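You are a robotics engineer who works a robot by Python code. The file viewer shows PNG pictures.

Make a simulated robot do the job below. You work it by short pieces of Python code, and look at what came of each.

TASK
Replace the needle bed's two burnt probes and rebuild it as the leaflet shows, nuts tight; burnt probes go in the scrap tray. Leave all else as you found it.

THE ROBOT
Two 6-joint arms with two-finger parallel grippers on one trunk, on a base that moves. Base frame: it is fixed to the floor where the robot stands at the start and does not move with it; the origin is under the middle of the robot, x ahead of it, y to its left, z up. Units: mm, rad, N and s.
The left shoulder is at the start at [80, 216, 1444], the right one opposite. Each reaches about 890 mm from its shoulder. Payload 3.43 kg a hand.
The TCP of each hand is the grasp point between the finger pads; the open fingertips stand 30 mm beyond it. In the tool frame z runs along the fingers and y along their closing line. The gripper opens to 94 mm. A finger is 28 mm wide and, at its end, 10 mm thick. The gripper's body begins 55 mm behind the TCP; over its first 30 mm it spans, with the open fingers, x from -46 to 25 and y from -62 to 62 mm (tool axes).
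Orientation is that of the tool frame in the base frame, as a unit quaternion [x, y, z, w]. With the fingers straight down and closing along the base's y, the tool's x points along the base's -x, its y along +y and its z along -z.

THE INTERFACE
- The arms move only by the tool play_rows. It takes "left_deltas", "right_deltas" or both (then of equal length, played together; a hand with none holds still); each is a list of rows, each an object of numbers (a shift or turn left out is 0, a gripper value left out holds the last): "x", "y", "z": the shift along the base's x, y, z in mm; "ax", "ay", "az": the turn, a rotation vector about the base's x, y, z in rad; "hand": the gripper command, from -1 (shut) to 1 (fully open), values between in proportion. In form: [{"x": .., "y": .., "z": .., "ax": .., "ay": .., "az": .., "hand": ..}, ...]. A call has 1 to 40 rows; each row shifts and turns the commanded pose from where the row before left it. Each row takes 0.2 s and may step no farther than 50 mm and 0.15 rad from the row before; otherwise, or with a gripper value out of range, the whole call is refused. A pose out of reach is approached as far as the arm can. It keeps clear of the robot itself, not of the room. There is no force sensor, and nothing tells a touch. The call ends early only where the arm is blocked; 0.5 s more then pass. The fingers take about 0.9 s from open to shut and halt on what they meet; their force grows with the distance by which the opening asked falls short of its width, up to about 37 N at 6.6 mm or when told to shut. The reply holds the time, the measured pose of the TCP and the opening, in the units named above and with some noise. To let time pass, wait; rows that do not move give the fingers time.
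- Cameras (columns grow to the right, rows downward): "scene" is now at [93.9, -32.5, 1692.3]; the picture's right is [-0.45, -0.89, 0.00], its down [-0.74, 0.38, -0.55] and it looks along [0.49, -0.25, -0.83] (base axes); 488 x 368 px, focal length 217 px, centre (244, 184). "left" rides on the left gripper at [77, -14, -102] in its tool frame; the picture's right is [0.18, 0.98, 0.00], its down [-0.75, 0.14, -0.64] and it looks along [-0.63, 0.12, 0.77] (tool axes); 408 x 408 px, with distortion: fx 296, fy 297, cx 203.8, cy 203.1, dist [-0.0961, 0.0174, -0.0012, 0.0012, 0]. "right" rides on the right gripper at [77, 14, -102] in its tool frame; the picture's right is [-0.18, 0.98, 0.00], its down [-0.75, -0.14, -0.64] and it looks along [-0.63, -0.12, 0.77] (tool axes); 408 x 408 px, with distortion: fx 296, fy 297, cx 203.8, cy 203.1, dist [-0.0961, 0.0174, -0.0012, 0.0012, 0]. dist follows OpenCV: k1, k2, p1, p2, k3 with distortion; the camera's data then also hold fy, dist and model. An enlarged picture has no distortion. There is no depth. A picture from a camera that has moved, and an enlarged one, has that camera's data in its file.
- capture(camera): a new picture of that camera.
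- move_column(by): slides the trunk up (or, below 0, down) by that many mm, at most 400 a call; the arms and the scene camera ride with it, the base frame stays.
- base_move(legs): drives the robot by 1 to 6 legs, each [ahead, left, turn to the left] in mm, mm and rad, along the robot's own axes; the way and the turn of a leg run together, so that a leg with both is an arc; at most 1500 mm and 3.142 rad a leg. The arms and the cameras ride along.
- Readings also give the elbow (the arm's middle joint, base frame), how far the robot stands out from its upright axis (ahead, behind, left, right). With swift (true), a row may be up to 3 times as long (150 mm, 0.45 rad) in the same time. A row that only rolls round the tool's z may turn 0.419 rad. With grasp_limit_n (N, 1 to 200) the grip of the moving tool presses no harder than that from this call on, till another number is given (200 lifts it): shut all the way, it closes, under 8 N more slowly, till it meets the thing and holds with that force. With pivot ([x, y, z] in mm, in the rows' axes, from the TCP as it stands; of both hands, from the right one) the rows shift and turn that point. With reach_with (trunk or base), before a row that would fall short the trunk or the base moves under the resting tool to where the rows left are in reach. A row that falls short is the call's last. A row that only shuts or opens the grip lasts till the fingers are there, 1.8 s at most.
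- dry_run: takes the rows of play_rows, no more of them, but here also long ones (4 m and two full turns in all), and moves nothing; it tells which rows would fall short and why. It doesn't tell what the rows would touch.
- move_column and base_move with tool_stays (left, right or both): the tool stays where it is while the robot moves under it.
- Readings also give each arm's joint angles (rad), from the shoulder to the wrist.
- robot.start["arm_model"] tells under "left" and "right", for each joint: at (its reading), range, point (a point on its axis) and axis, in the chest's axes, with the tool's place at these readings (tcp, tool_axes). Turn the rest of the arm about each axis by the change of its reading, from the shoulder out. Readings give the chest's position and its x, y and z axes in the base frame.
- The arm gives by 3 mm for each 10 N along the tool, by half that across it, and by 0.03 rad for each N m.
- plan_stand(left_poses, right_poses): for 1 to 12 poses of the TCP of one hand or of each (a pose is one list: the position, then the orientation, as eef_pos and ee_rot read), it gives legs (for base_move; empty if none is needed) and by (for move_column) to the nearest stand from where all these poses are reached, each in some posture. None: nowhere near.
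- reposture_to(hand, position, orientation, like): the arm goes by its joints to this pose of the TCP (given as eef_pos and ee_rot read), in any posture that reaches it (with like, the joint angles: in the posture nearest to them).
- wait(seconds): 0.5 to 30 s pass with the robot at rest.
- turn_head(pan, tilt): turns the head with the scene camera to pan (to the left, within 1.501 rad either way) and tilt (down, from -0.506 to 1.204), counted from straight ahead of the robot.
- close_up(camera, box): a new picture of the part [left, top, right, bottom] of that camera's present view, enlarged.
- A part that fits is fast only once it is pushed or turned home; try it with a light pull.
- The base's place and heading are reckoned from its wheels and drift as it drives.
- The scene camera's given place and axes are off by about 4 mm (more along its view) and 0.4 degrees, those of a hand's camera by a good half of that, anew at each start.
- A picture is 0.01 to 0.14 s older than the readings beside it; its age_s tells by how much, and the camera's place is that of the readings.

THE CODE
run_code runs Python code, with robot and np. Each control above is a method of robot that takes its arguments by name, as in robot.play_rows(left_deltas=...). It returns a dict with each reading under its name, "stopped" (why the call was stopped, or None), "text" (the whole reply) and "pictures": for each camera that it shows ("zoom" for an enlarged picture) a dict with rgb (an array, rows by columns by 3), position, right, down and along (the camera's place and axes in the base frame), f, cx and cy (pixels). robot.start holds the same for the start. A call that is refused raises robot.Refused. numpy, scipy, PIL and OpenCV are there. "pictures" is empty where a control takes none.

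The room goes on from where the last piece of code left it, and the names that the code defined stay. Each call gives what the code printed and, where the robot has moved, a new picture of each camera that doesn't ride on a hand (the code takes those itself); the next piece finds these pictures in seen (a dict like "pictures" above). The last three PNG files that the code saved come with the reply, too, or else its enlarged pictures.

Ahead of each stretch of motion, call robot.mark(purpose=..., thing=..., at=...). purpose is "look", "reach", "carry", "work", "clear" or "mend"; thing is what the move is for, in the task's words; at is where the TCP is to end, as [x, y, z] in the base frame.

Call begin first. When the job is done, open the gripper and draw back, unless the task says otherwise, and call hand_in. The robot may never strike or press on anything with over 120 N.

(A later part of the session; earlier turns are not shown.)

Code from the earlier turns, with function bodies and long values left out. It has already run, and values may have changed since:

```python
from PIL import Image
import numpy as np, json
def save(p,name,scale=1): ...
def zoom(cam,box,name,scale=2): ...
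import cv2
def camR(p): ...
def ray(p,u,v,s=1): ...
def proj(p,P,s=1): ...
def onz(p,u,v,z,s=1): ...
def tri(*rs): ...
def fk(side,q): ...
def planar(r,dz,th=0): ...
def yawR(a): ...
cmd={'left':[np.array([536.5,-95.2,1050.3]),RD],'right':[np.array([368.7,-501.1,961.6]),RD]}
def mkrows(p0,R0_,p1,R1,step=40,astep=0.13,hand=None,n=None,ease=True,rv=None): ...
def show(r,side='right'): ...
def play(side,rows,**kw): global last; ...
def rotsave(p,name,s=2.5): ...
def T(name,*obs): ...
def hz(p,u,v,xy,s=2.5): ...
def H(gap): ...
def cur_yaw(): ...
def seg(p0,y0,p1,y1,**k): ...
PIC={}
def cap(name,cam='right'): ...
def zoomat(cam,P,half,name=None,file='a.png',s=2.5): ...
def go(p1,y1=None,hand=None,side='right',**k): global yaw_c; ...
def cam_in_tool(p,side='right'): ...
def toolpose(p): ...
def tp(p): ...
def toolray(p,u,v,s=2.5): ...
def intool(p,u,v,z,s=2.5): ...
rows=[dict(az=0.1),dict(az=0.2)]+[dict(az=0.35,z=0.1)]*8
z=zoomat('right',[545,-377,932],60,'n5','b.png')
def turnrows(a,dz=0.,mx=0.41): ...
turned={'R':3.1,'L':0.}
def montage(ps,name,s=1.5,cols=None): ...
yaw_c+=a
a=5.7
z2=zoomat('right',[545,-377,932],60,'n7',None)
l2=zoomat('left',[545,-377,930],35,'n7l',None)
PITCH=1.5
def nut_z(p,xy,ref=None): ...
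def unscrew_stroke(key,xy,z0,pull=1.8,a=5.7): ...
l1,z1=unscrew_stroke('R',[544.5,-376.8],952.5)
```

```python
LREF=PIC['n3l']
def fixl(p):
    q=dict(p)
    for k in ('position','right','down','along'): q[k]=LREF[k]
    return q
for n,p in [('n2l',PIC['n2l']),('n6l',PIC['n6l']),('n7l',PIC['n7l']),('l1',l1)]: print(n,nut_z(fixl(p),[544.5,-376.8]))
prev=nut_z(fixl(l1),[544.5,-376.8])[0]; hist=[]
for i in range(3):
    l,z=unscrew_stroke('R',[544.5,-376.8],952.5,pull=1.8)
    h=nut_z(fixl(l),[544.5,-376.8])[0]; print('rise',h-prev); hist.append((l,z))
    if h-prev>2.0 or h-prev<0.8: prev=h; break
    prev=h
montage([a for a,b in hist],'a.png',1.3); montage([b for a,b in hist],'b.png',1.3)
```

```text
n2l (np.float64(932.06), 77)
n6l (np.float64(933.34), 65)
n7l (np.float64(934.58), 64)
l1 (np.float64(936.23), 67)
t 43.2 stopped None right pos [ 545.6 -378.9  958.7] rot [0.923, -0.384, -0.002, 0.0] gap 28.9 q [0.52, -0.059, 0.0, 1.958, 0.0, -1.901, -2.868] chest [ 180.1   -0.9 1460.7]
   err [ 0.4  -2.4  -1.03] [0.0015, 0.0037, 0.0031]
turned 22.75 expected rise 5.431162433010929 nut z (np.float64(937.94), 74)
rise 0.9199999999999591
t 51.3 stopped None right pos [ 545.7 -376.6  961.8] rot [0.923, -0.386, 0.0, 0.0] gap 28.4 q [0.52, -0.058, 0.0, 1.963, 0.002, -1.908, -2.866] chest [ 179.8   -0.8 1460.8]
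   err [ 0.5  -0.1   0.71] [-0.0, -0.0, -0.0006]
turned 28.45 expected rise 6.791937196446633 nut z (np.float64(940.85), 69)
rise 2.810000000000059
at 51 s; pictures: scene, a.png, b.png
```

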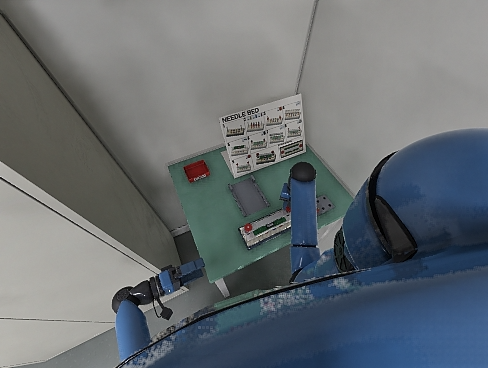

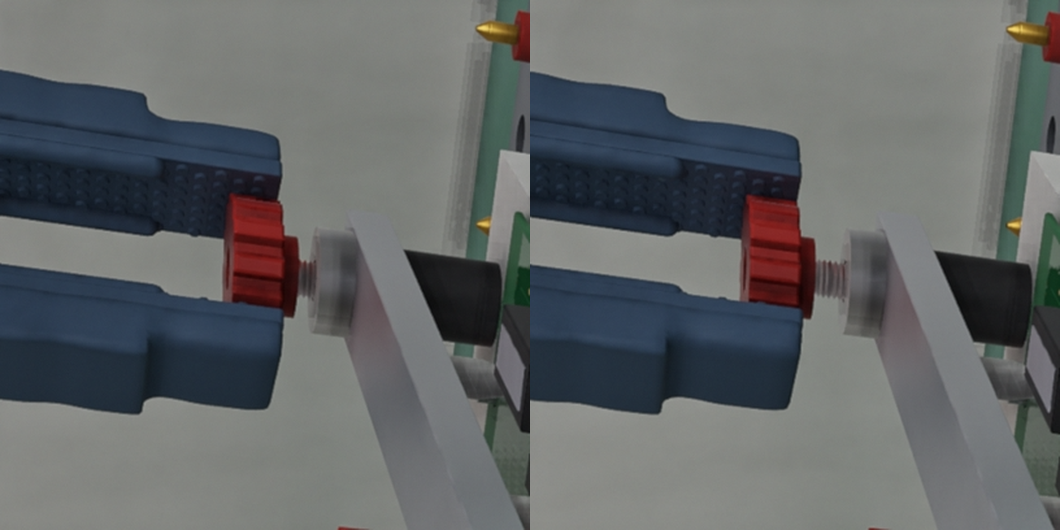

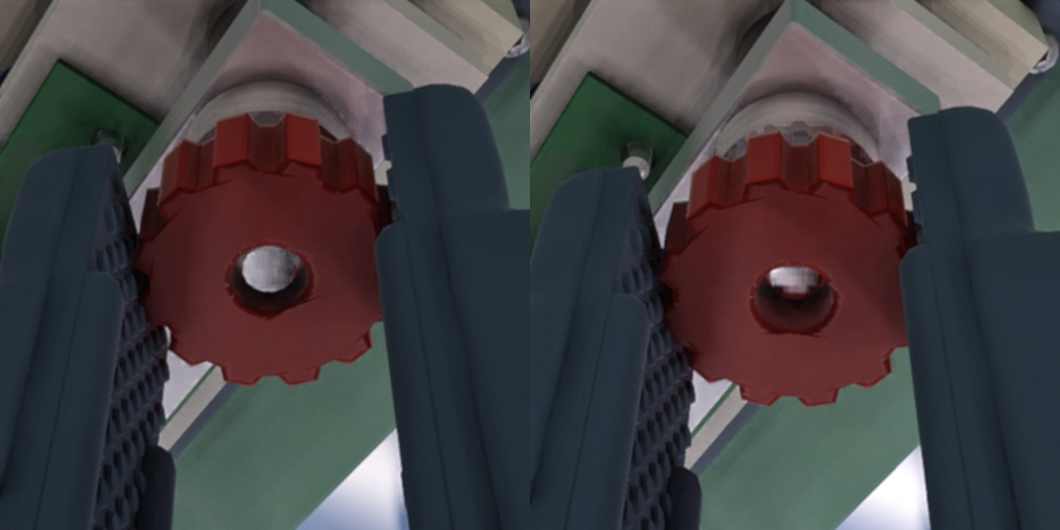

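```python
robot.mark(purpose='carry',thing='right nut to the table',at=[690,-450,853])
r=go([545.2,-376.5,964.5],n=1)
l=zoomat('left',[545,-377,930],35,None,None); h=nut_z(fixl(l),[544.5,-376.8])[0]; print(h-prev)
if h-prev>2.3:
    r=go([545.2,-376.5,980],n=2)
l2=zoomat('left',[545,-377,935],35,'r_stud_l',None); z=zoomat('right',[545,-377,945],70,'r_nut_held',None)
montage([l2,z],'a.png',2)
```

```text
t 52.0 stopped None right pos [ 545.6 -378.3  964.6] rot [0.922, -0.386, 0.0, -0.001] gap 28.4 q [0.522, -0.054, 0.0, 1.974, 0.002, -1.92, -2.864] chest [ 179.7   -0.8 1460.8]
   err [ 0.4 -1.8  0.1] [0.0018, -0.0008, -0.0014]
4.029999999999973
t 53.3 stopped None right pos [ 546.8 -377.6  978.2] rot [0.922, -0.386, 0.0, -0.001] gap 28.4 q [0.522, -0.045, 0.0, 2.007, 0.002, -1.963, -2.864] chest [ 179.7   -0.7 1460.8]
   err [ 1.6 -1.1 -1.8] [0.0018, -0.0008, -0.0014]
at 53 s; pictures: scene, a.png
```

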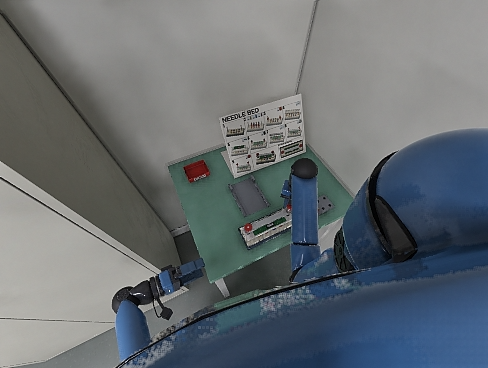

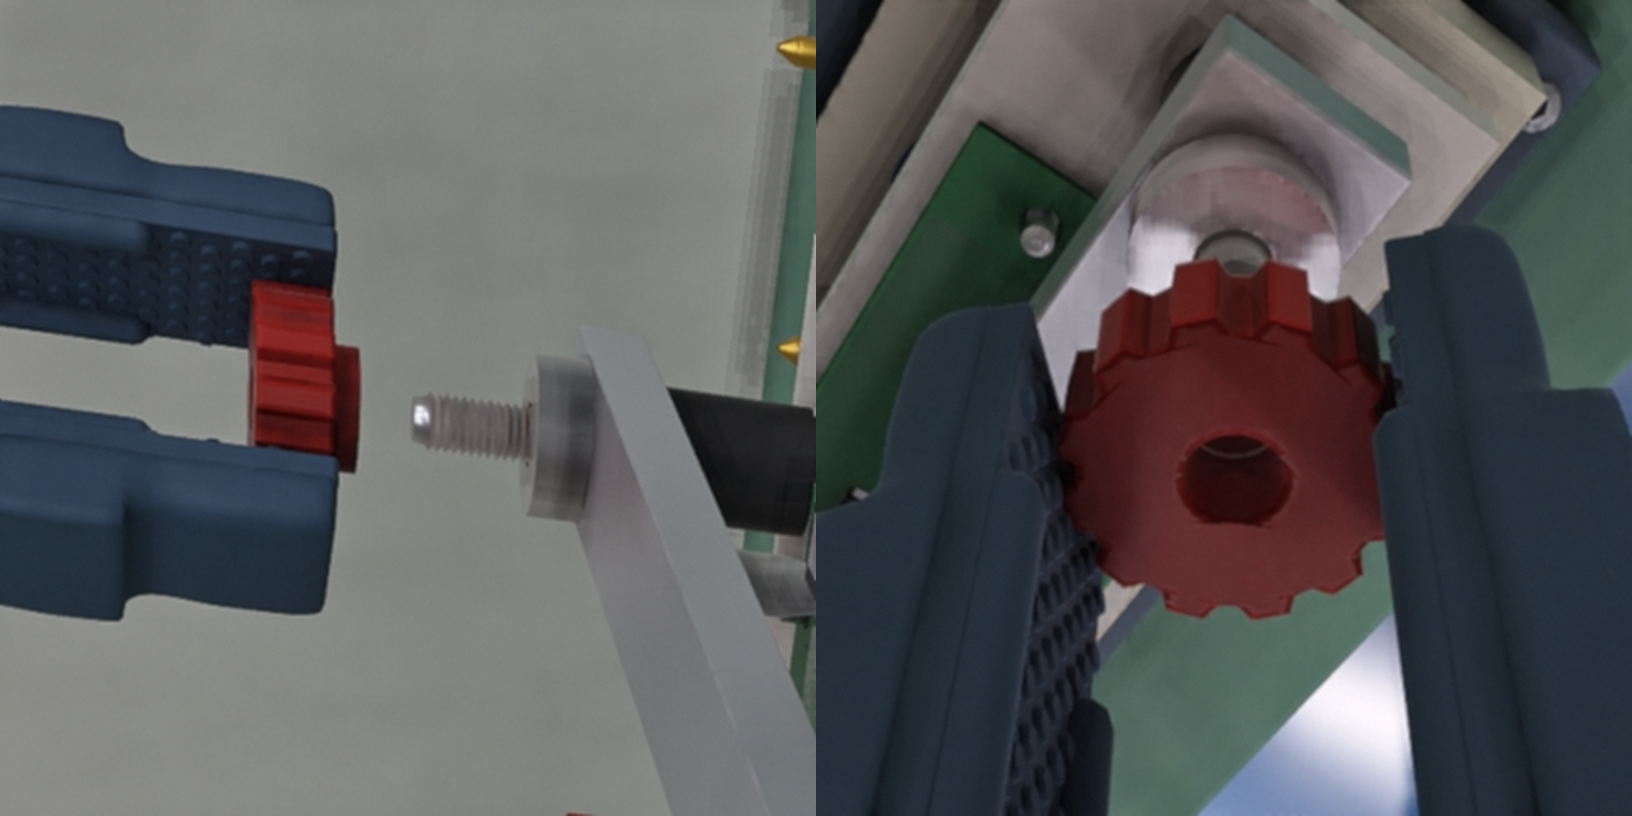

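```python
def pathrows(pts,yaws=None,vmax=35,blend=25,vend=6,vstart=12,acc=14,hand=None,hand_at=0.,p0=None,y0=None):
    """smooth path from the commanded pose through pts (corners rounded); yaw blends over the part given by yaws"""
    P=[np.array(cmd['right'][0] if p0 is None else p0,float)]+[np.array(p,float) for p in pts]
    y0=yaw_c if y0 is None else y0
    Y=[y0]+list(yaws if yaws is not None else [y0]*len(pts))
    Q=[np.r_[p,y] for p,y in zip(P,Y)]
    dense=[Q[0]]
    def line(a,b):
        for t in np.linspace(0,1,40)[1:]: dense.append(a+(b-a)*t)
    for i in range(1,len(Q)):
        if i==len(Q)-1: line(dense[-1].copy(),Q[i]); break
        l0=np.linalg.norm(P[i]-P[i-1]); l1=np.linalg.norm(P[i+1]-P[i])
        b=blend[i-1] if isinstance(blend,(list,tuple)) else blend
        a=Q[i]+(Q[i-1]-Q[i])*min(0.5,b/max(l0,1e-6)); c=Q[i]+(Q[i+1]-Q[i])*min(0.5,b/max(l1,1e-6))
        line(dense[-1].copy(),a)
        for t in np.linspace(0,1,20)[1:]: dense.append((1-t)**2*a+2*t*(1-t)*Q[i]+t*t*c)
    D=np.array(dense); d=np.diff(D,axis=0); ds=np.linalg.norm(d[:,:3],axis=1); s=np.r_[0,np.cumsum(ds)]; sm=(s[1:]+s[:-1])/2
    v=np.minimum(vmax,np.minimum(np.sqrt(vstart**2+2*acc*sm),np.sqrt(vend**2+acc*(s[-1]-sm))))
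    dt=np.maximum(ds/v,np.abs(d[:,3])/0.143)+1e-9; t=np.r_[0,np.cumsum(dt)]
    n=int(np.ceil(t[-1])); tt=np.linspace(0,t[-1],n+1)
    W=np.array([np.interp(tt,t,D[:,k]) for k in range(4)]).T; dw=np.diff(W,axis=0)
    rows=[dict(x=float(a[0]),y=float(a[1]),z=float(a[2]),az=float(a[3])) for a in dw]
    if hand is not None: rows[min(n-1,int(hand_at*n))]['hand']=float(hand)
    return rows
def run(rows,**kw):
    global yaw_c
    r=None
    for i in range(0,len(rows),40):
        r=play('right',rows[i:i+40],**kw); yaw_c+=sum(w.get('az',0) for w in rows[i:i+40])
        if r['stopped']: break
    return r
def move(pts,yaws=None,kw={},pre=[],post=[],**k):
    return run(pre+pathrows(pts,yaws,**k)+post,**kw)
SPOT={'nutR':(700,-455),'washR':(660,-512),'spcR':(630,-450),'nutL':(690,-135),'washL':(630,-130),'spcL':(570,-115)}
robot.mark(purpose='carry',thing='right nut to the table',at=[700,-455,853.5])
r=move([[620,-420,980],[700,-455,900],[700,-455,857]],[1.9,1.4,1.4],blend=40)
l=zoomat('left',[700,-455,830],35,None,None); z=zoomat('right',[700,-455,830],70,None,None)
montage([l,z],'a.png',2)
```

```text
t 55.7 stopped None right pos [ 701.4 -457.3  856.8] rot [-0.644, 0.765, 0.001, -0.001] gap 28.4 q [0.503, 0.468, 0.0, 0.929, -0.002, -1.398, -1.895] chest [ 179.9   -0.8 1460.8]
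   err [ 1.4 -2.3 -0.2] [0.0002, 0.0028, -0.0005]
at 56 s; pictures: scene, a.png
```

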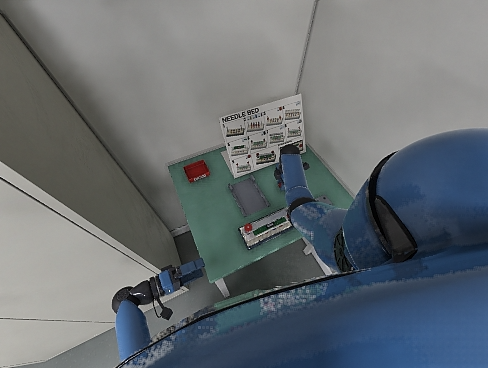

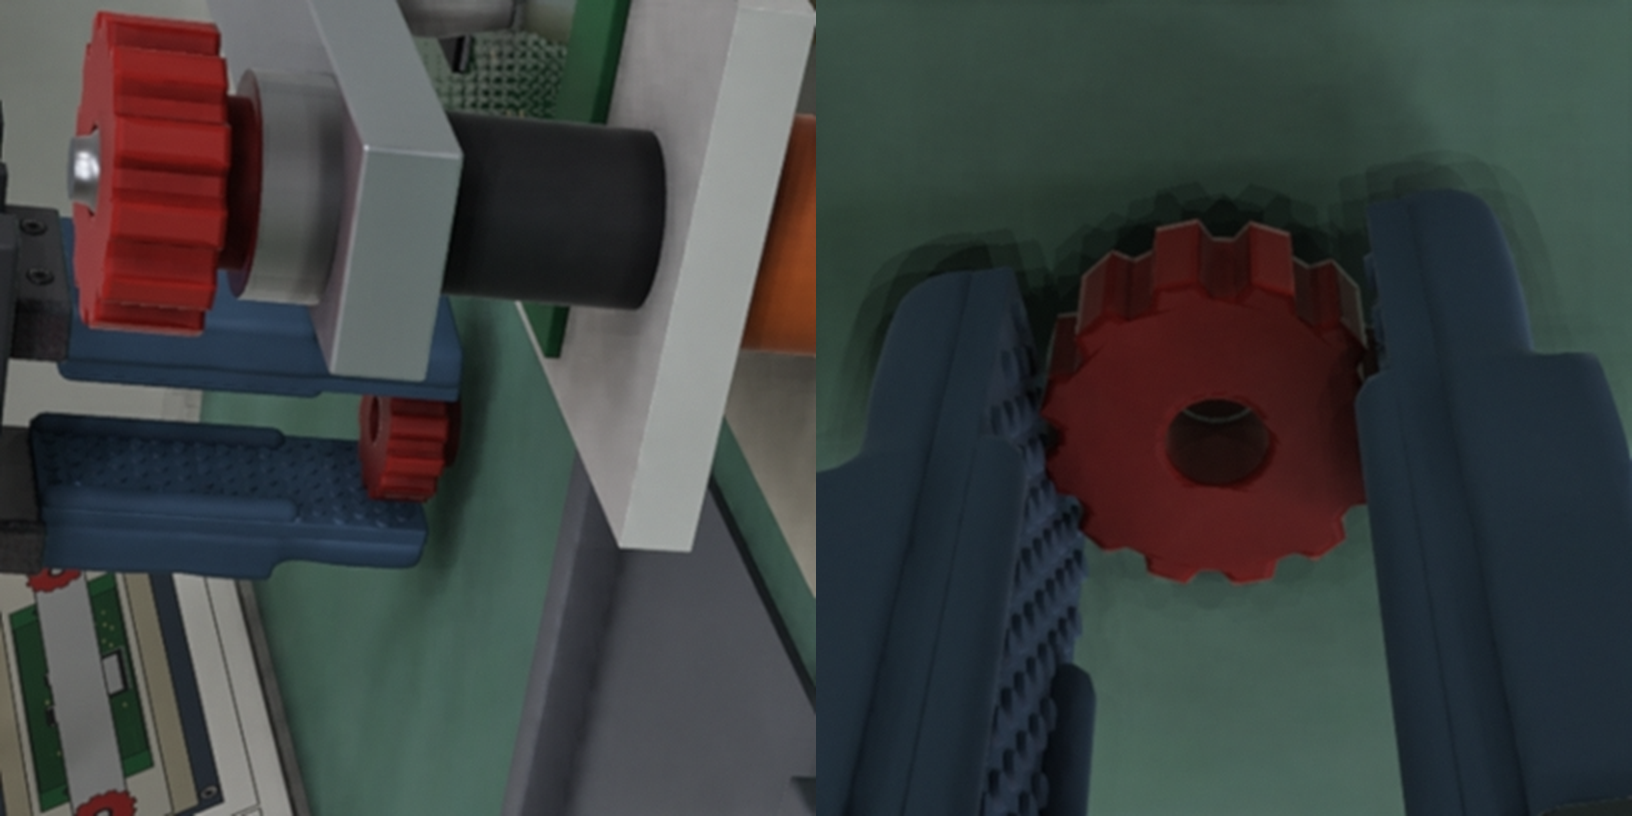

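```python
l0,z0=l,z
r=go([700,-455,852.3],n=2)
l=zoomat('left',[700,-455,830],35,None,None); z=zoomat('right',[700,-455,830],70,None,None)
def shift(p,q,box,rng=40):
    """shift of a patch of p (box in p's pixels) in q, in p's pixels, crop offsets taken out"""
    a=cv2.cvtColor(p['rgb'],cv2.COLOR_RGB2GRAY).astype(np.float32); b=cv2.cvtColor(q['rgb'],cv2.COLOR_RGB2GRAY).astype(np.float32)
    k=p['f']/q['f']; M=np.array([[k,0,p['cx']-k*q['cx']],[0,k,p['cy']-k*q['cy']]],np.float32)
    b=cv2.warpAffine(b,M,a.shape[::-1],flags=cv2.INTER_CUBIC)
    x0,y0,x1,y1=[int(v) for v in box]; t=a[y0:y1,x0:x1]
    X0=max(0,x0-rng);Y0=max(0,y0-rng); res=cv2.matchTemplate(b[Y0:y1+rng,X0:x1+rng],t,cv2.TM_CCOEFF_NORMED)
    j,i=np.unravel_index(res.argmax(),res.shape)
    def sp(m,c,n): return 0.5*(m-n)/(m-2*c+n)
    dx=sp(*res[j,i-1:i+2]) if 0<i<res.shape[1]-1 else 0; dy=sp(*res[j-1:j+2,i]) if 0<j<res.shape[0]-1 else 0
    return np.array([X0+i+dx-x0,Y0+j+dy-y0,res.max()])
ppm=l0['f']/np.linalg.norm(np.array([700,-455,830])-l0['position'])
print('ppm',ppm,'finger',shift(l0,l,[110,235,218,290])/[ppm,ppm,1],'static',shift(l0,l,[280,200,380,300])/[ppm,ppm,1])
print('nut in hand',shift(z0,z,[130,150,270,300]))
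montage([l,z],'a.png',2)
```

```text
t 56.4 stopped None right pos [ 701.5 -456.2  853.2] rot [-0.644, 0.765, 0.0, -0.001] gap 28.4 q [0.504, 0.471, 0.0, 0.909, -0.002, -1.382, -1.897] chest [ 179.1   -0.6 1460.6]
   err [ 1.5 -1.2  0.9] [-0.0013, 0.0015, -0.0005]
ppm 2.4954096735180222 finger [ 3.22 -0.48  0.95] static [0.3  0.46 1.  ]
nut in hand [-0.08  0.01  0.99]
at 56 s; pictures: scene, a.png
```

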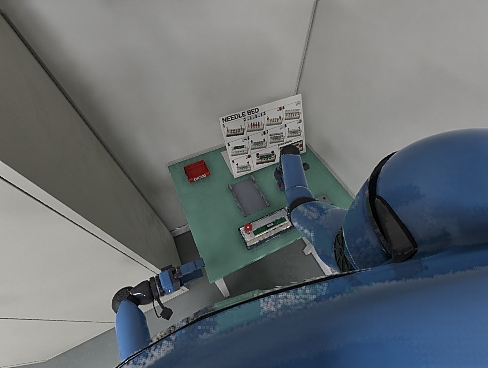

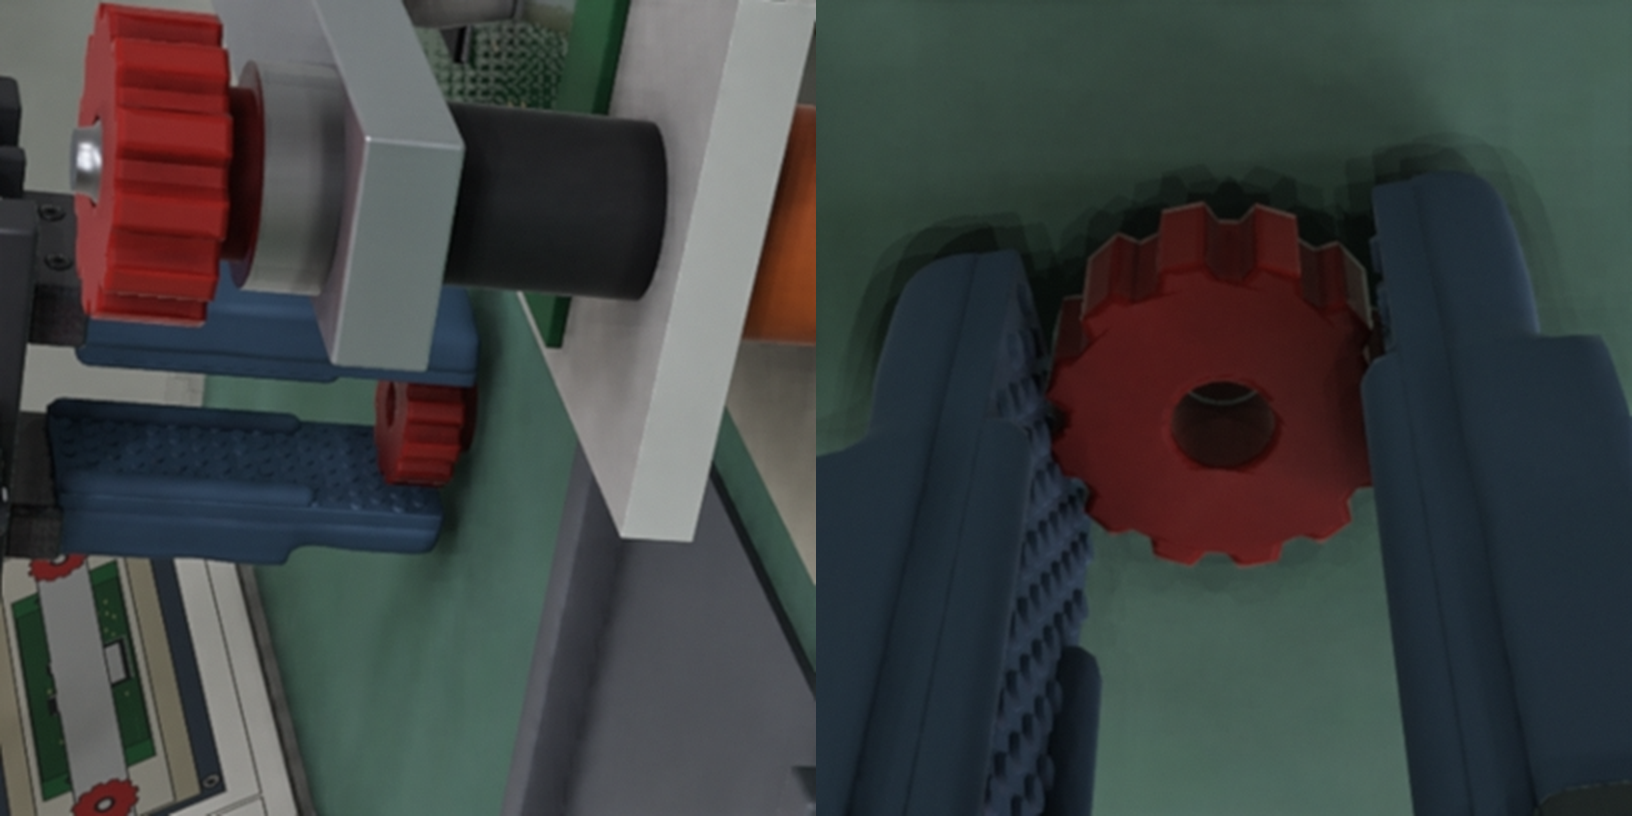

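```python
PUT={}
robot.mark(purpose='clear',thing='right nut',at=[700,-455,890])
r=run([dict(hand=H(42))])
PUT['nutR']=dict(cmd=cmd['right'][0].copy(),yaw=yaw_c,pic=zoomat('right',[700,-455,830],70,None,None))
SR=np.array([545.2,-376.5])
robot.mark(purpose='reach',thing='right washer',at=[545.2,-376.5,943.5])
r=move([[700,-455,895],[630,-420,979],[*SR,979],[*SR,946]],[1.3,0.6,0.0,0.0],blend=[25,30,10])
l=zoomat('left',[*SR,925],35,'wR_l',None); z=zoomat('right',[*SR,922],60,'wR',None)
montage([l,z],'a.png',2); save(PUT['nutR']['pic'],'b.png',1.5)
```

```text
t 57.3 stopped None right pos [ 701.3 -456.   851.1] rot [-0.644, 0.765, 0.0, -0.001] gap 41.8 q [0.504, 0.471, 0.0, 0.904, -0.002, -1.375, -1.897] chest [ 179.6   -0.9 1460.5]
   err [ 1.3 -1.  -1.2] [-0.0013, 0.0015, -0.0005]
t 60.2 stopped None right pos [ 546.5 -376.9  945.5] rot [-0.001, 1.0, 0.0, 0.0] gap 41.8 q [0.518, -0.066, 0.0, 1.925, 0.0, -1.857, -0.517] chest [ 180.6    0.2 1460.9]
   err [ 1.3 -0.4 -0.5] [0.0, 0.0, 0.002]
at 60 s; pictures: scene, a.png, b.png
```

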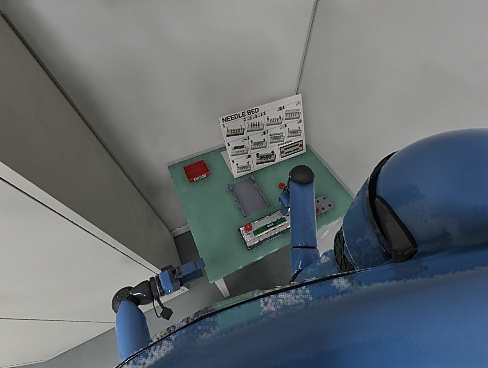

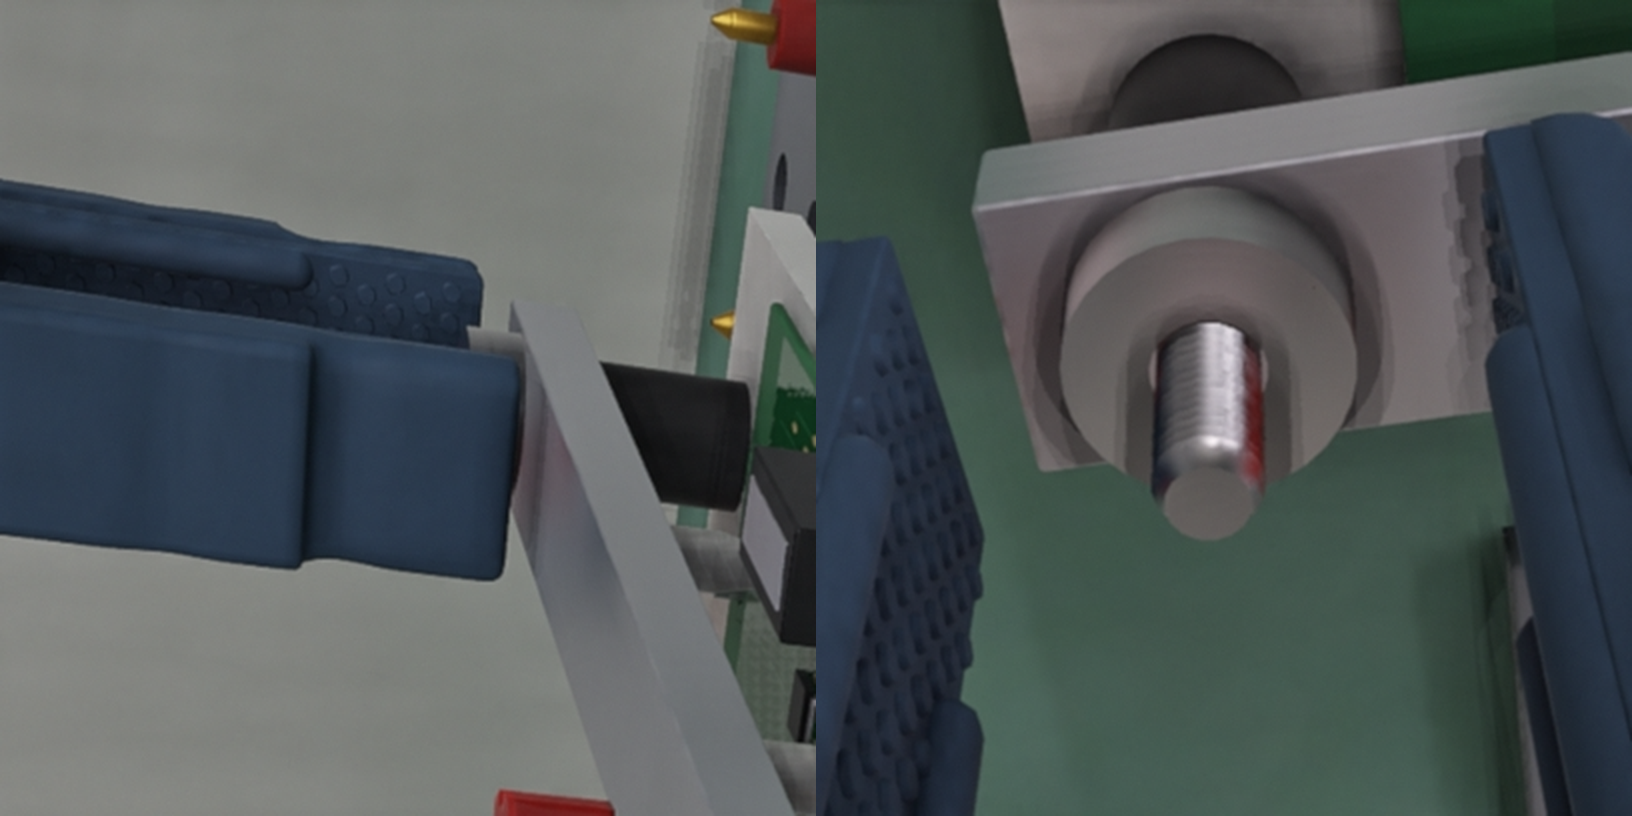

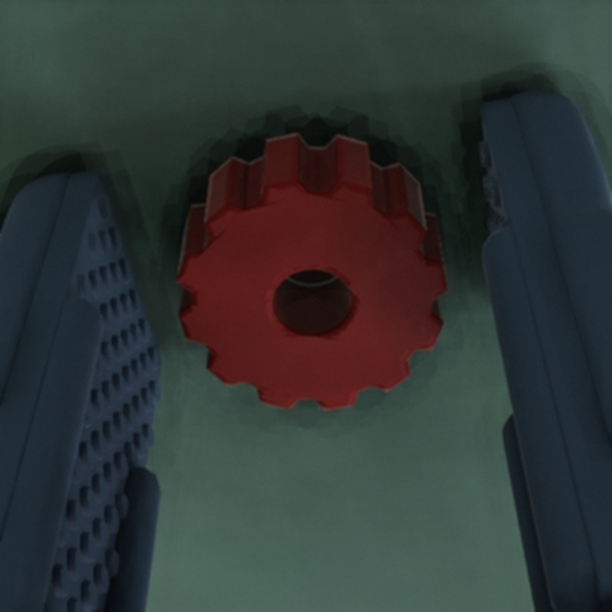

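```python
AX=np.array([2.0,-0.15])
def offs(p,u,v,zw,s=2,zc=None):
    """offset of a point at height zw (camera frame) from the fingers' axis: tool xy, and base xy"""
    zc=p['cmd'][0][2] if zc is None else zc
    q=intool(p,u,v,zc-2.3-zw,s)[:2]-AX
    return q,(p['cmd'][1].as_matrix()@np.r_[q,0])[:2]
print('stud',offs(z,392,502,935.2),'washer',offs(z,393,373,918))
print('n3',offs(PIC['n3'],515,535,935.2,2.5),'n2',offs(PIC['n2'],501,543,935.2,2.5),'n1',offs(PIC['n1'],541,548,935.2,2.5))
print('n4',offs(PIC['n4'],518,531,935.2,2.5),'n5',offs(PIC['n5'],510,543,935.2,2.5),'n6',offs(PIC['n6'],414,430,935.2,2),'n7',offs(PIC['n7'],421,404,935.2,2))
```

```text
stud (array([ 0.92, -0.25]), array([-0.92, -0.25])) washer (array([ 0.66, -0.28]), array([-0.66, -0.28]))
n3 (array([0.24, 0.53]), array([ 0.15, -0.57])) n2 (array([ 2.27, -1.53]), array([2.48, 1.15])) n1 (array([14.67,  4.92]), array([ 2.35, 15.3 ]))
n4 (array([-0.54,  0.11]), array([-0.55, -0.02])) n5 (array([-0.75,  0.07]), array([ 0.74, -0.08])) n6 (array([-0.71,  0.05]), array([-0.54,  0.47])) n7 (array([0.18, 0.2 ]), array([-0.02, -0.27]))
at 60 s; pictures: none, as the robot has not moved
```

```python
SR=np.array([544.7,-376.8])
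r=run(seg(cmd['right'][0],0,[*SR,943.8],0,n=1)+[dict(),dict(hand=-1)])
z1=zoomat('right',[*SR,922],60,'wR_g',None)
robot.mark(purpose='carry',thing='right washer to the table',at=[*SPOT['washR'],851])
r=move([[*SR,977]],vmax=14,vstart=5,acc=6,vend=10)
l=zoomat('left',[*SR,935],35,'wR_l2',None); z=zoomat('right',[*SR,940],60,'wR_up',None)
montage([z1,l,z],'a.png',1.5)
```

```text
t 61.7 stopped None right pos [ 544.9 -378.9  942.7] rot [-0.001, 1.0, 0.0, 0.0] gap 20.4 q [0.522, -0.068, 0.0, 1.916, 0.0, -1.848, -0.52] chest [ 180.3    0.4 1460.9]
   err [ 0.2 -2.1 -1.1] [0.0, 0.0, 0.002]
t 62.9 stopped None right pos [ 544.1 -376.9  978.4] rot [-0.001, 1.0, 0.0, 0.0] gap 20.4 q [0.522, -0.051, 0.0, 2.007, 0.0, -1.958, -0.522] chest [ 180.2    0.4 1460.9]
   err [-0.6 -0.1  1.4] [0.0, 0.0, 0.002]
at 63 s; pictures: scene, a.png
```

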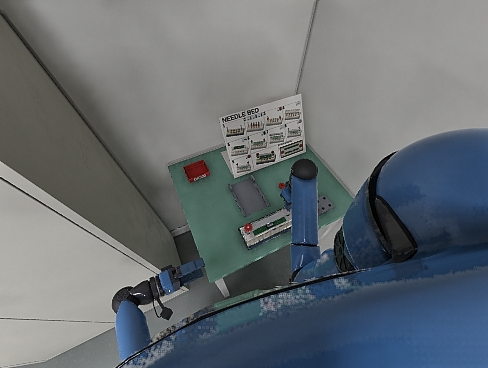

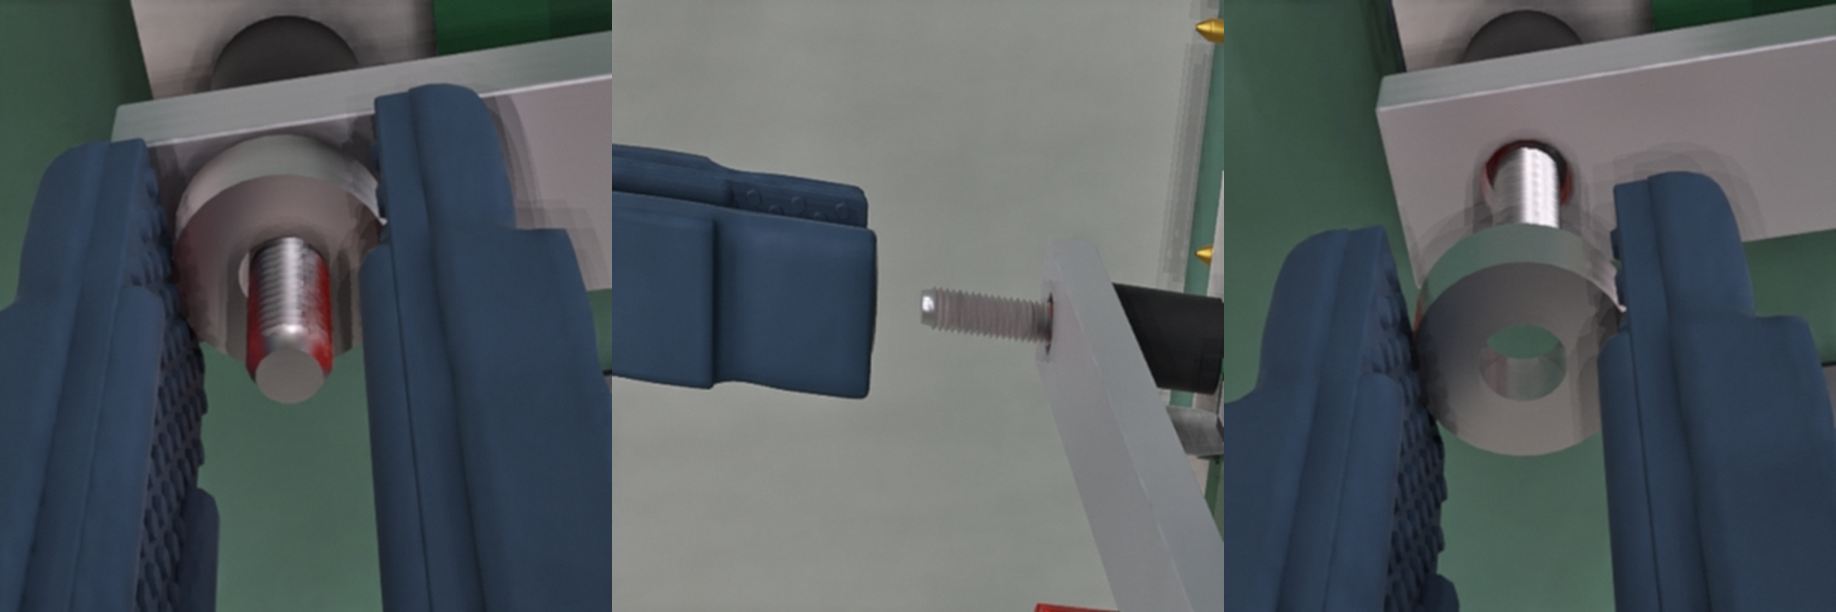

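```python
x,y=SPOT['washR']
r=move([[610,-450,977],[x,y,895],[x,y,851.2]],[-0.5,-1.0,-1.0],blend=35,vend=3,post=[dict(),dict(hand=H(36))])
PUT['washR']=dict(cmd=cmd['right'][0].copy(),yaw=yaw_c,pic=zoomat('right',[x,y,824],60,None,None))
SL=np.array([548.0,-193.3])
robot.mark(purpose='reach',thing='left nut',at=[*SL,952.5])
r=move([[x,y,895],[640,-430,979],[590,-260,979],[*SL,979],[*SL,971]],[-1.05,-1.6,-2.3,-2.8,-2.8],blend=[25,40,40,4],hand=H(46),hand_at=0.3)
l=zoomat('left',[*SL,930],40,'nL_l',None); z=zoomat('right',[*SL,932],60,'nL',None)
montage([l,z],'a.png',2); save(PUT['washR']['pic'],'b.png',1.5)
```

```text
t 66.0 stopped None right pos [ 661.7 -512.5  851.6] rot [0.481, 0.877, 0.002, -0.002] gap 35.6 q [0.644, 0.457, 0.0, 0.93, 0.003, -1.391, 0.361] chest [ 180.3    0.3 1460.9]
   err [ 1.7 -0.5  0.4] [0.0054, 0.0016, -0.0033]
t 69.6 stopped None right pos [ 547.8 -193.8  969.2] rot [0.985, 0.171, 0.0, 0.001] gap 45.8 q [-0.072, -0.162, 0.0, 2.096, -0.002, -1.932, 2.873] chest [ 180.5    0.3 1460.9]
   err [-0.2 -0.5 -1.8] [-0.002, -0.0003, 0.0022]
at 70 s; pictures: scene, a.png, b.png
```

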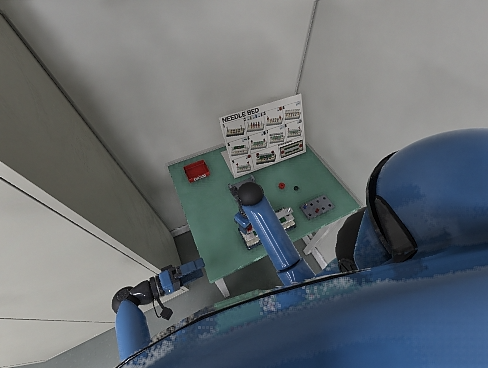

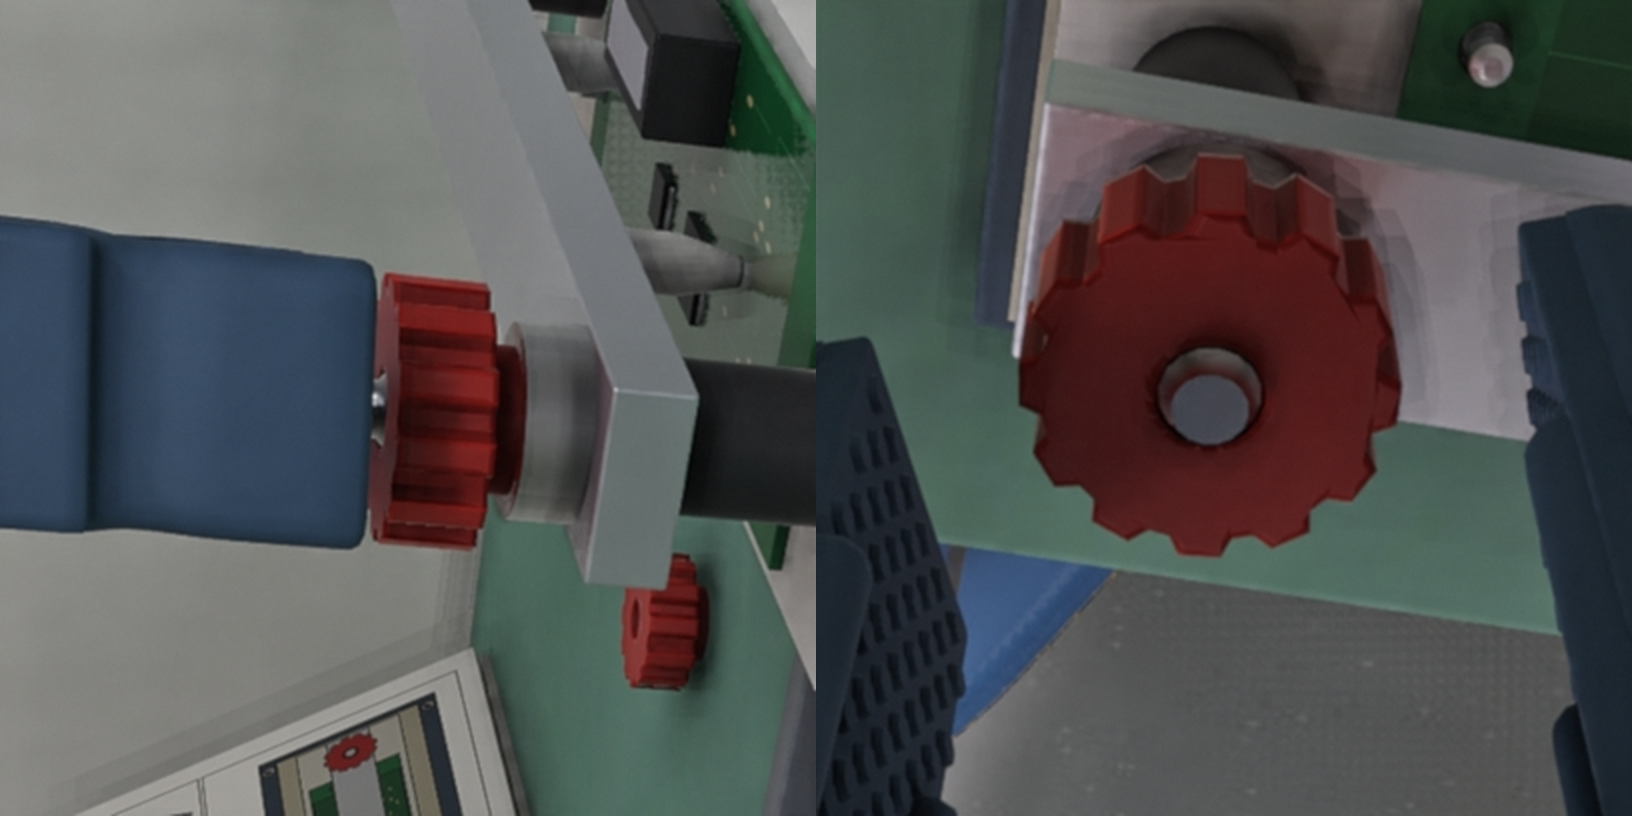

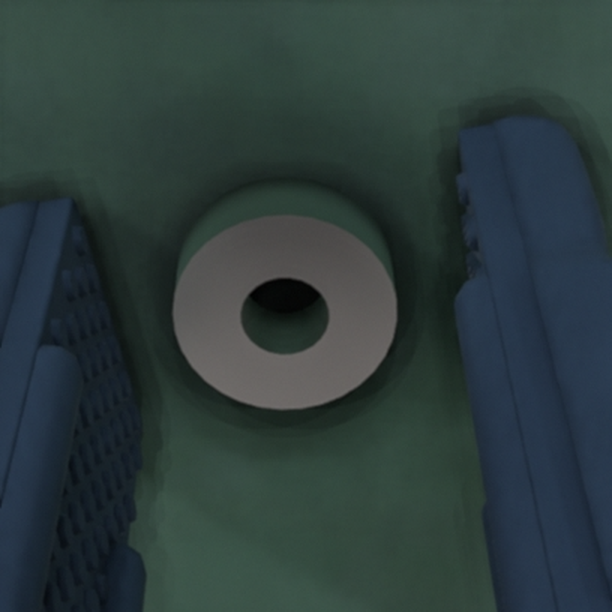

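```python
q,b=offs(z,394,409,935.2); print(q,b)
SL=SL+b-0.4*(cmd['right'][1].as_matrix()[:2,0]); print(SL)
r=move([[*SL,952.2]],vmax=10,vstart=5,vend=3)
z=zoomat('right',[*SL,932],60,'nL2',None)
robot.mark(purpose='work',thing='unscrew the left nut',at=[*SL,960])
l0=zoomat('left',[*SL,930],40,'nL2_l',None); LREF=l0
a=5.7
r=run([dict(hand=-1)]+[dict(az=0.1)]+turnrows(a-0.1,PITCH*a/2/np.pi)); turned['L']+=a
l=zoomat('left',[*SL,930],40,None,None); z1=zoomat('right',[*SL,932],60,None,None)
print(nut_z(PIC['nL_l'],SL),nut_z(fixl(l),SL))
montage([z,z1,l],'a.png',1.5)
```

```text
[ 1.35 -0.63] [1.06 1.04]
[ 548.69 -192.39]
t 70.5 stopped None right pos [ 547.5 -194.2  951.4] rot [0.985, 0.172, -0.001, 0.001] gap 45.8 q [-0.075, -0.171, 0.0, 2.044, -0.002, -1.873, 2.876] chest [ 180.3    0.4 1460.9]
   err [-1.19 -1.81 -0.8 ] [-0.0023, 0.0016, 0.0042]
t 74.8 stopped None right pos [ 549.1 -193.4  951.6] rot [0.993, -0.12, -0.002, 0.002] gap 28.3 q [-0.077, -0.168, 0.0, 2.044, -0.003, -1.88, -2.82] chest [ 180.3    0.1 1460.9]
   err [ 0.41 -1.01 -1.96] [-0.0035, 0.0045, 0.0011]
(np.float64(932.35), 105) (np.float64(936.46), 34)
at 75 s; pictures: scene, a.png
```

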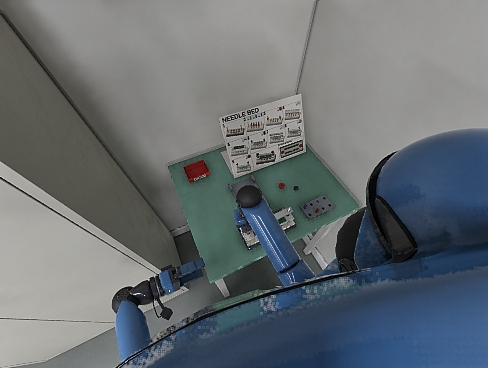

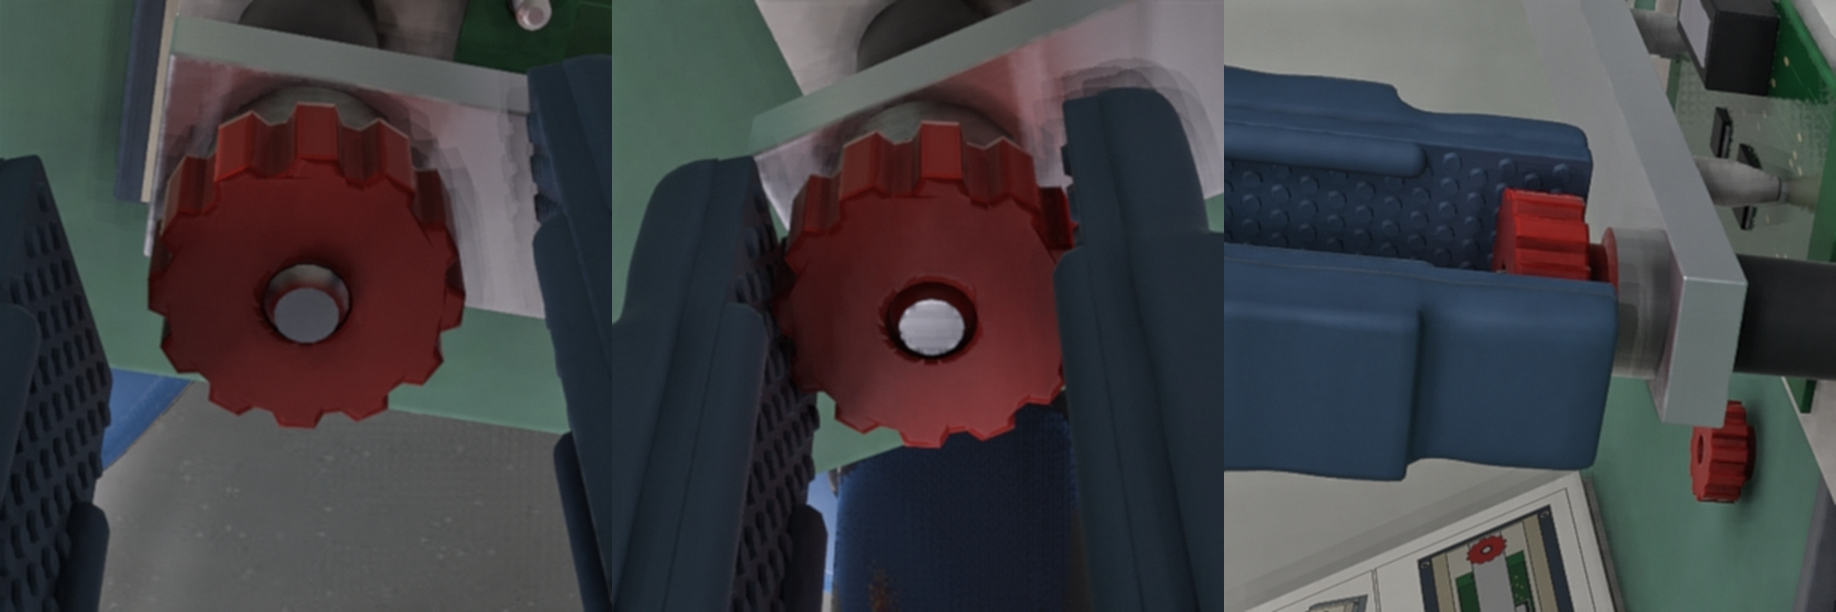

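```python
print(offs(z,307,316,935.2,1.5))
hist=[]
for i in range(4):
    l,z=unscrew_stroke('L',SL,952.2,pull=0 if i<3 else 2.5,a=5.7); hist.append((l,z)); print(nut_z(fixl(l),SL))
montage([a for a,b in hist],'a.png',1.1); montage([b for a,b in hist],'b.png',1.1)
```

```text
(array([0.43, 0.4 ]), array([ 0.54, -0.23]))
t 82.9 stopped None right pos [ 549.6 -193.3  953.4] rot [0.993, -0.119, -0.001, 0.001] gap 28.7 q [-0.072, -0.166, 0.0, 2.047, 0.0, -1.883, -2.826] chest [ 179.5    0.6 1459.6]
   err [ 0.91 -0.91 -1.52] [-0.0017, 0.0022, 0.0031]
turned 11.4 expected rise 2.7215495268714105 nut z (np.float64(937.69), 42)
(np.float64(937.75), 40)
t 90.9 stopped None right pos [ 548.5 -194.3  955.1] rot [0.993, -0.121, -0.002, 0.0] gap 28.8 q [-0.073, -0.166, 0.0, 2.051, 0.002, -1.888, -2.82] chest [ 179.5    0.3 1460.5]
   err [-0.19 -1.91 -1.18] [0.0005, 0.004, -0.0009]
turned 17.1 expected rise 4.082324290307116 nut z (np.float64(938.91), 38)
(np.float64(938.9), 38)
t 99.0 stopped None right pos [ 550.4 -193.3  956.3] rot [0.993, -0.12, 0.001, 0.0] gap 28.8 q [-0.073, -0.168, 0.0, 2.056, -0.002, -1.888, -2.826] chest [ 179.6    0.3 1460.5]
   err [ 1.71 -0.91 -1.34] [-0.0002, -0.002, 0.0011]
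turned 22.8 expected rise 5.443099053742821 nut z (np.float64(939.94), 41)
(np.float64(939.93), 41)
t 107.0 stopped None right pos [ 548.9 -192.3  961.1] rot [0.993, -0.117, 0.0, -0.002] gap 28.9 q [-0.072, -0.166, 0.0, 2.068, 0.005, -1.902, -2.827] chest [ 179.6    0.4 1460.5]
   err [ 0.21  0.09 -0.4 ] [0.004, -0.0005, 0.007]
turned 28.5 expected rise 6.803873817178526 nut z (np.float64(943.52), 35)
(np.float64(943.52), 35)
at 107 s; pictures: scene, a.png, b.png
```

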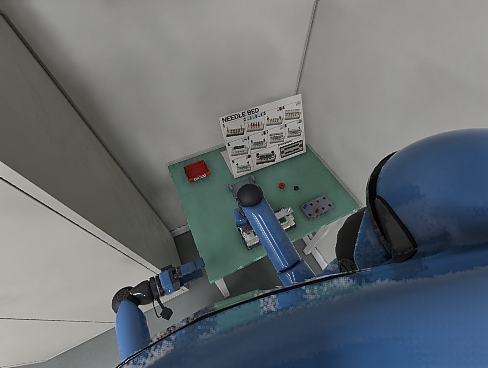

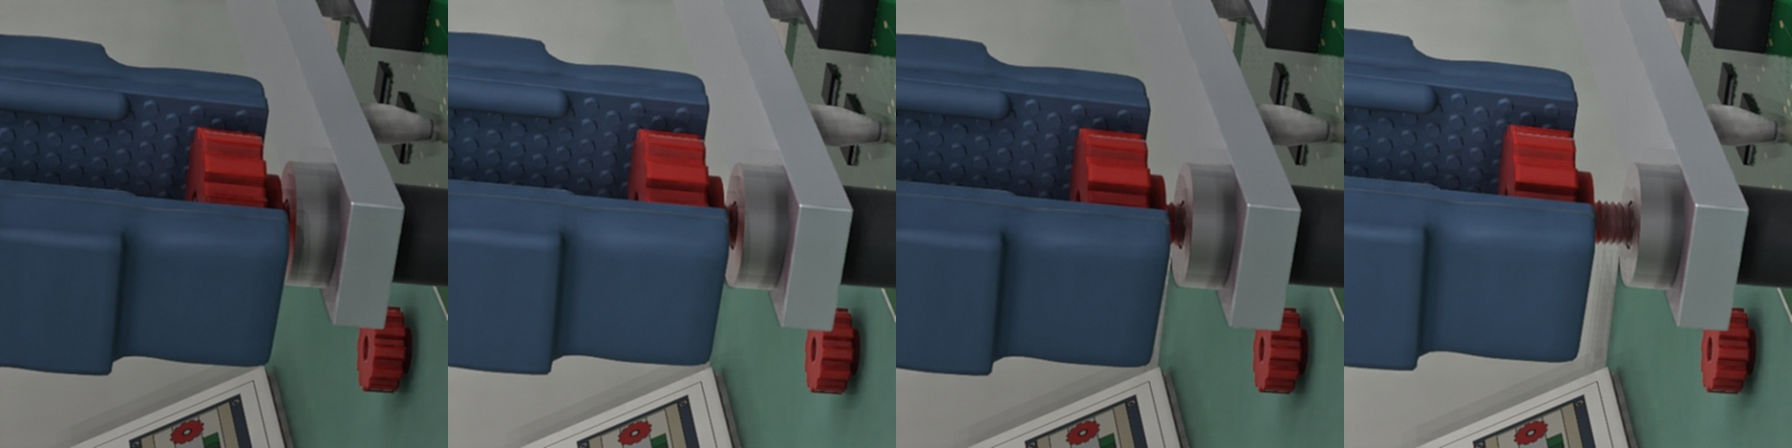

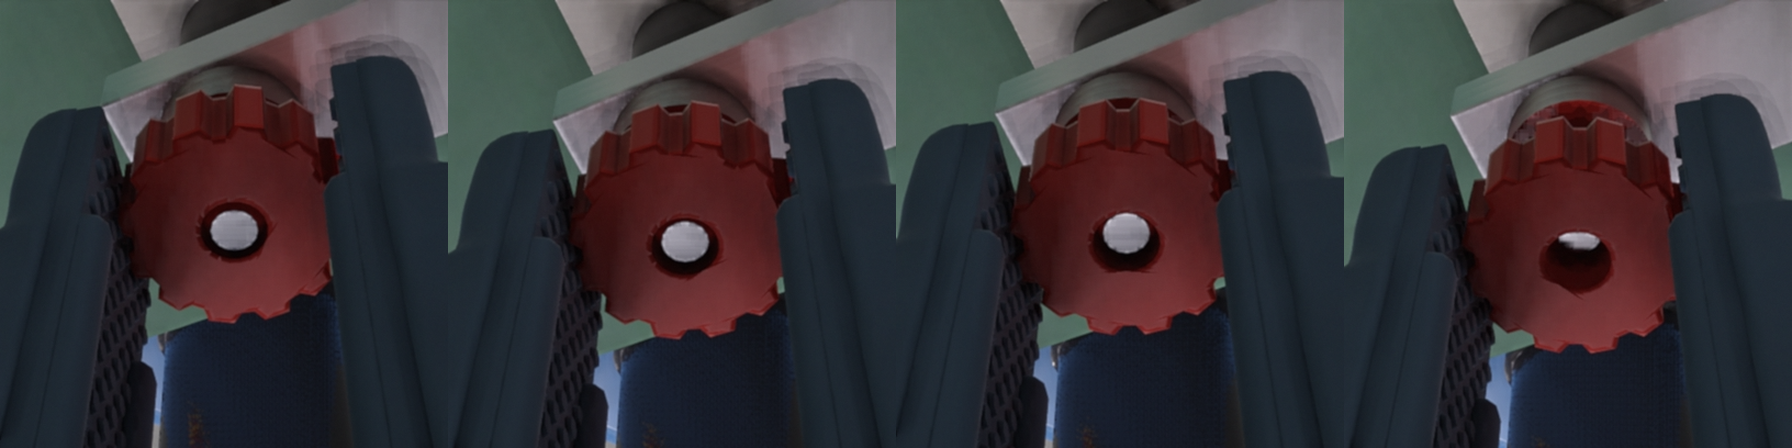

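```python
x,y=SPOT['nutL']
robot.mark(purpose='carry',thing='left nut to the table',at=[x,y,852])
r=move([[*SL,979]],vmax=10,vstart=4,acc=5,vend=10)
l=zoomat('left',[*SL,938],40,'l_stud_l',None); z=zoomat('right',[*SL,945],70,'l_nut_held',None)
montage([l,z],'a.png',2)
```

```text
t 107.9 stopped None right pos [ 548.4 -194.2  977.6] rot [0.993, -0.12, 0.0, -0.003] gap 28.9 q [-0.072, -0.154, 0.0, 2.114, 0.005, -1.96, -2.824] chest [ 179.5    0.4 1460.5]
   err [-0.29 -1.81 -1.4 ] [0.006, -0.0007, 0.0011]
at 108 s; pictures: scene, a.png
```

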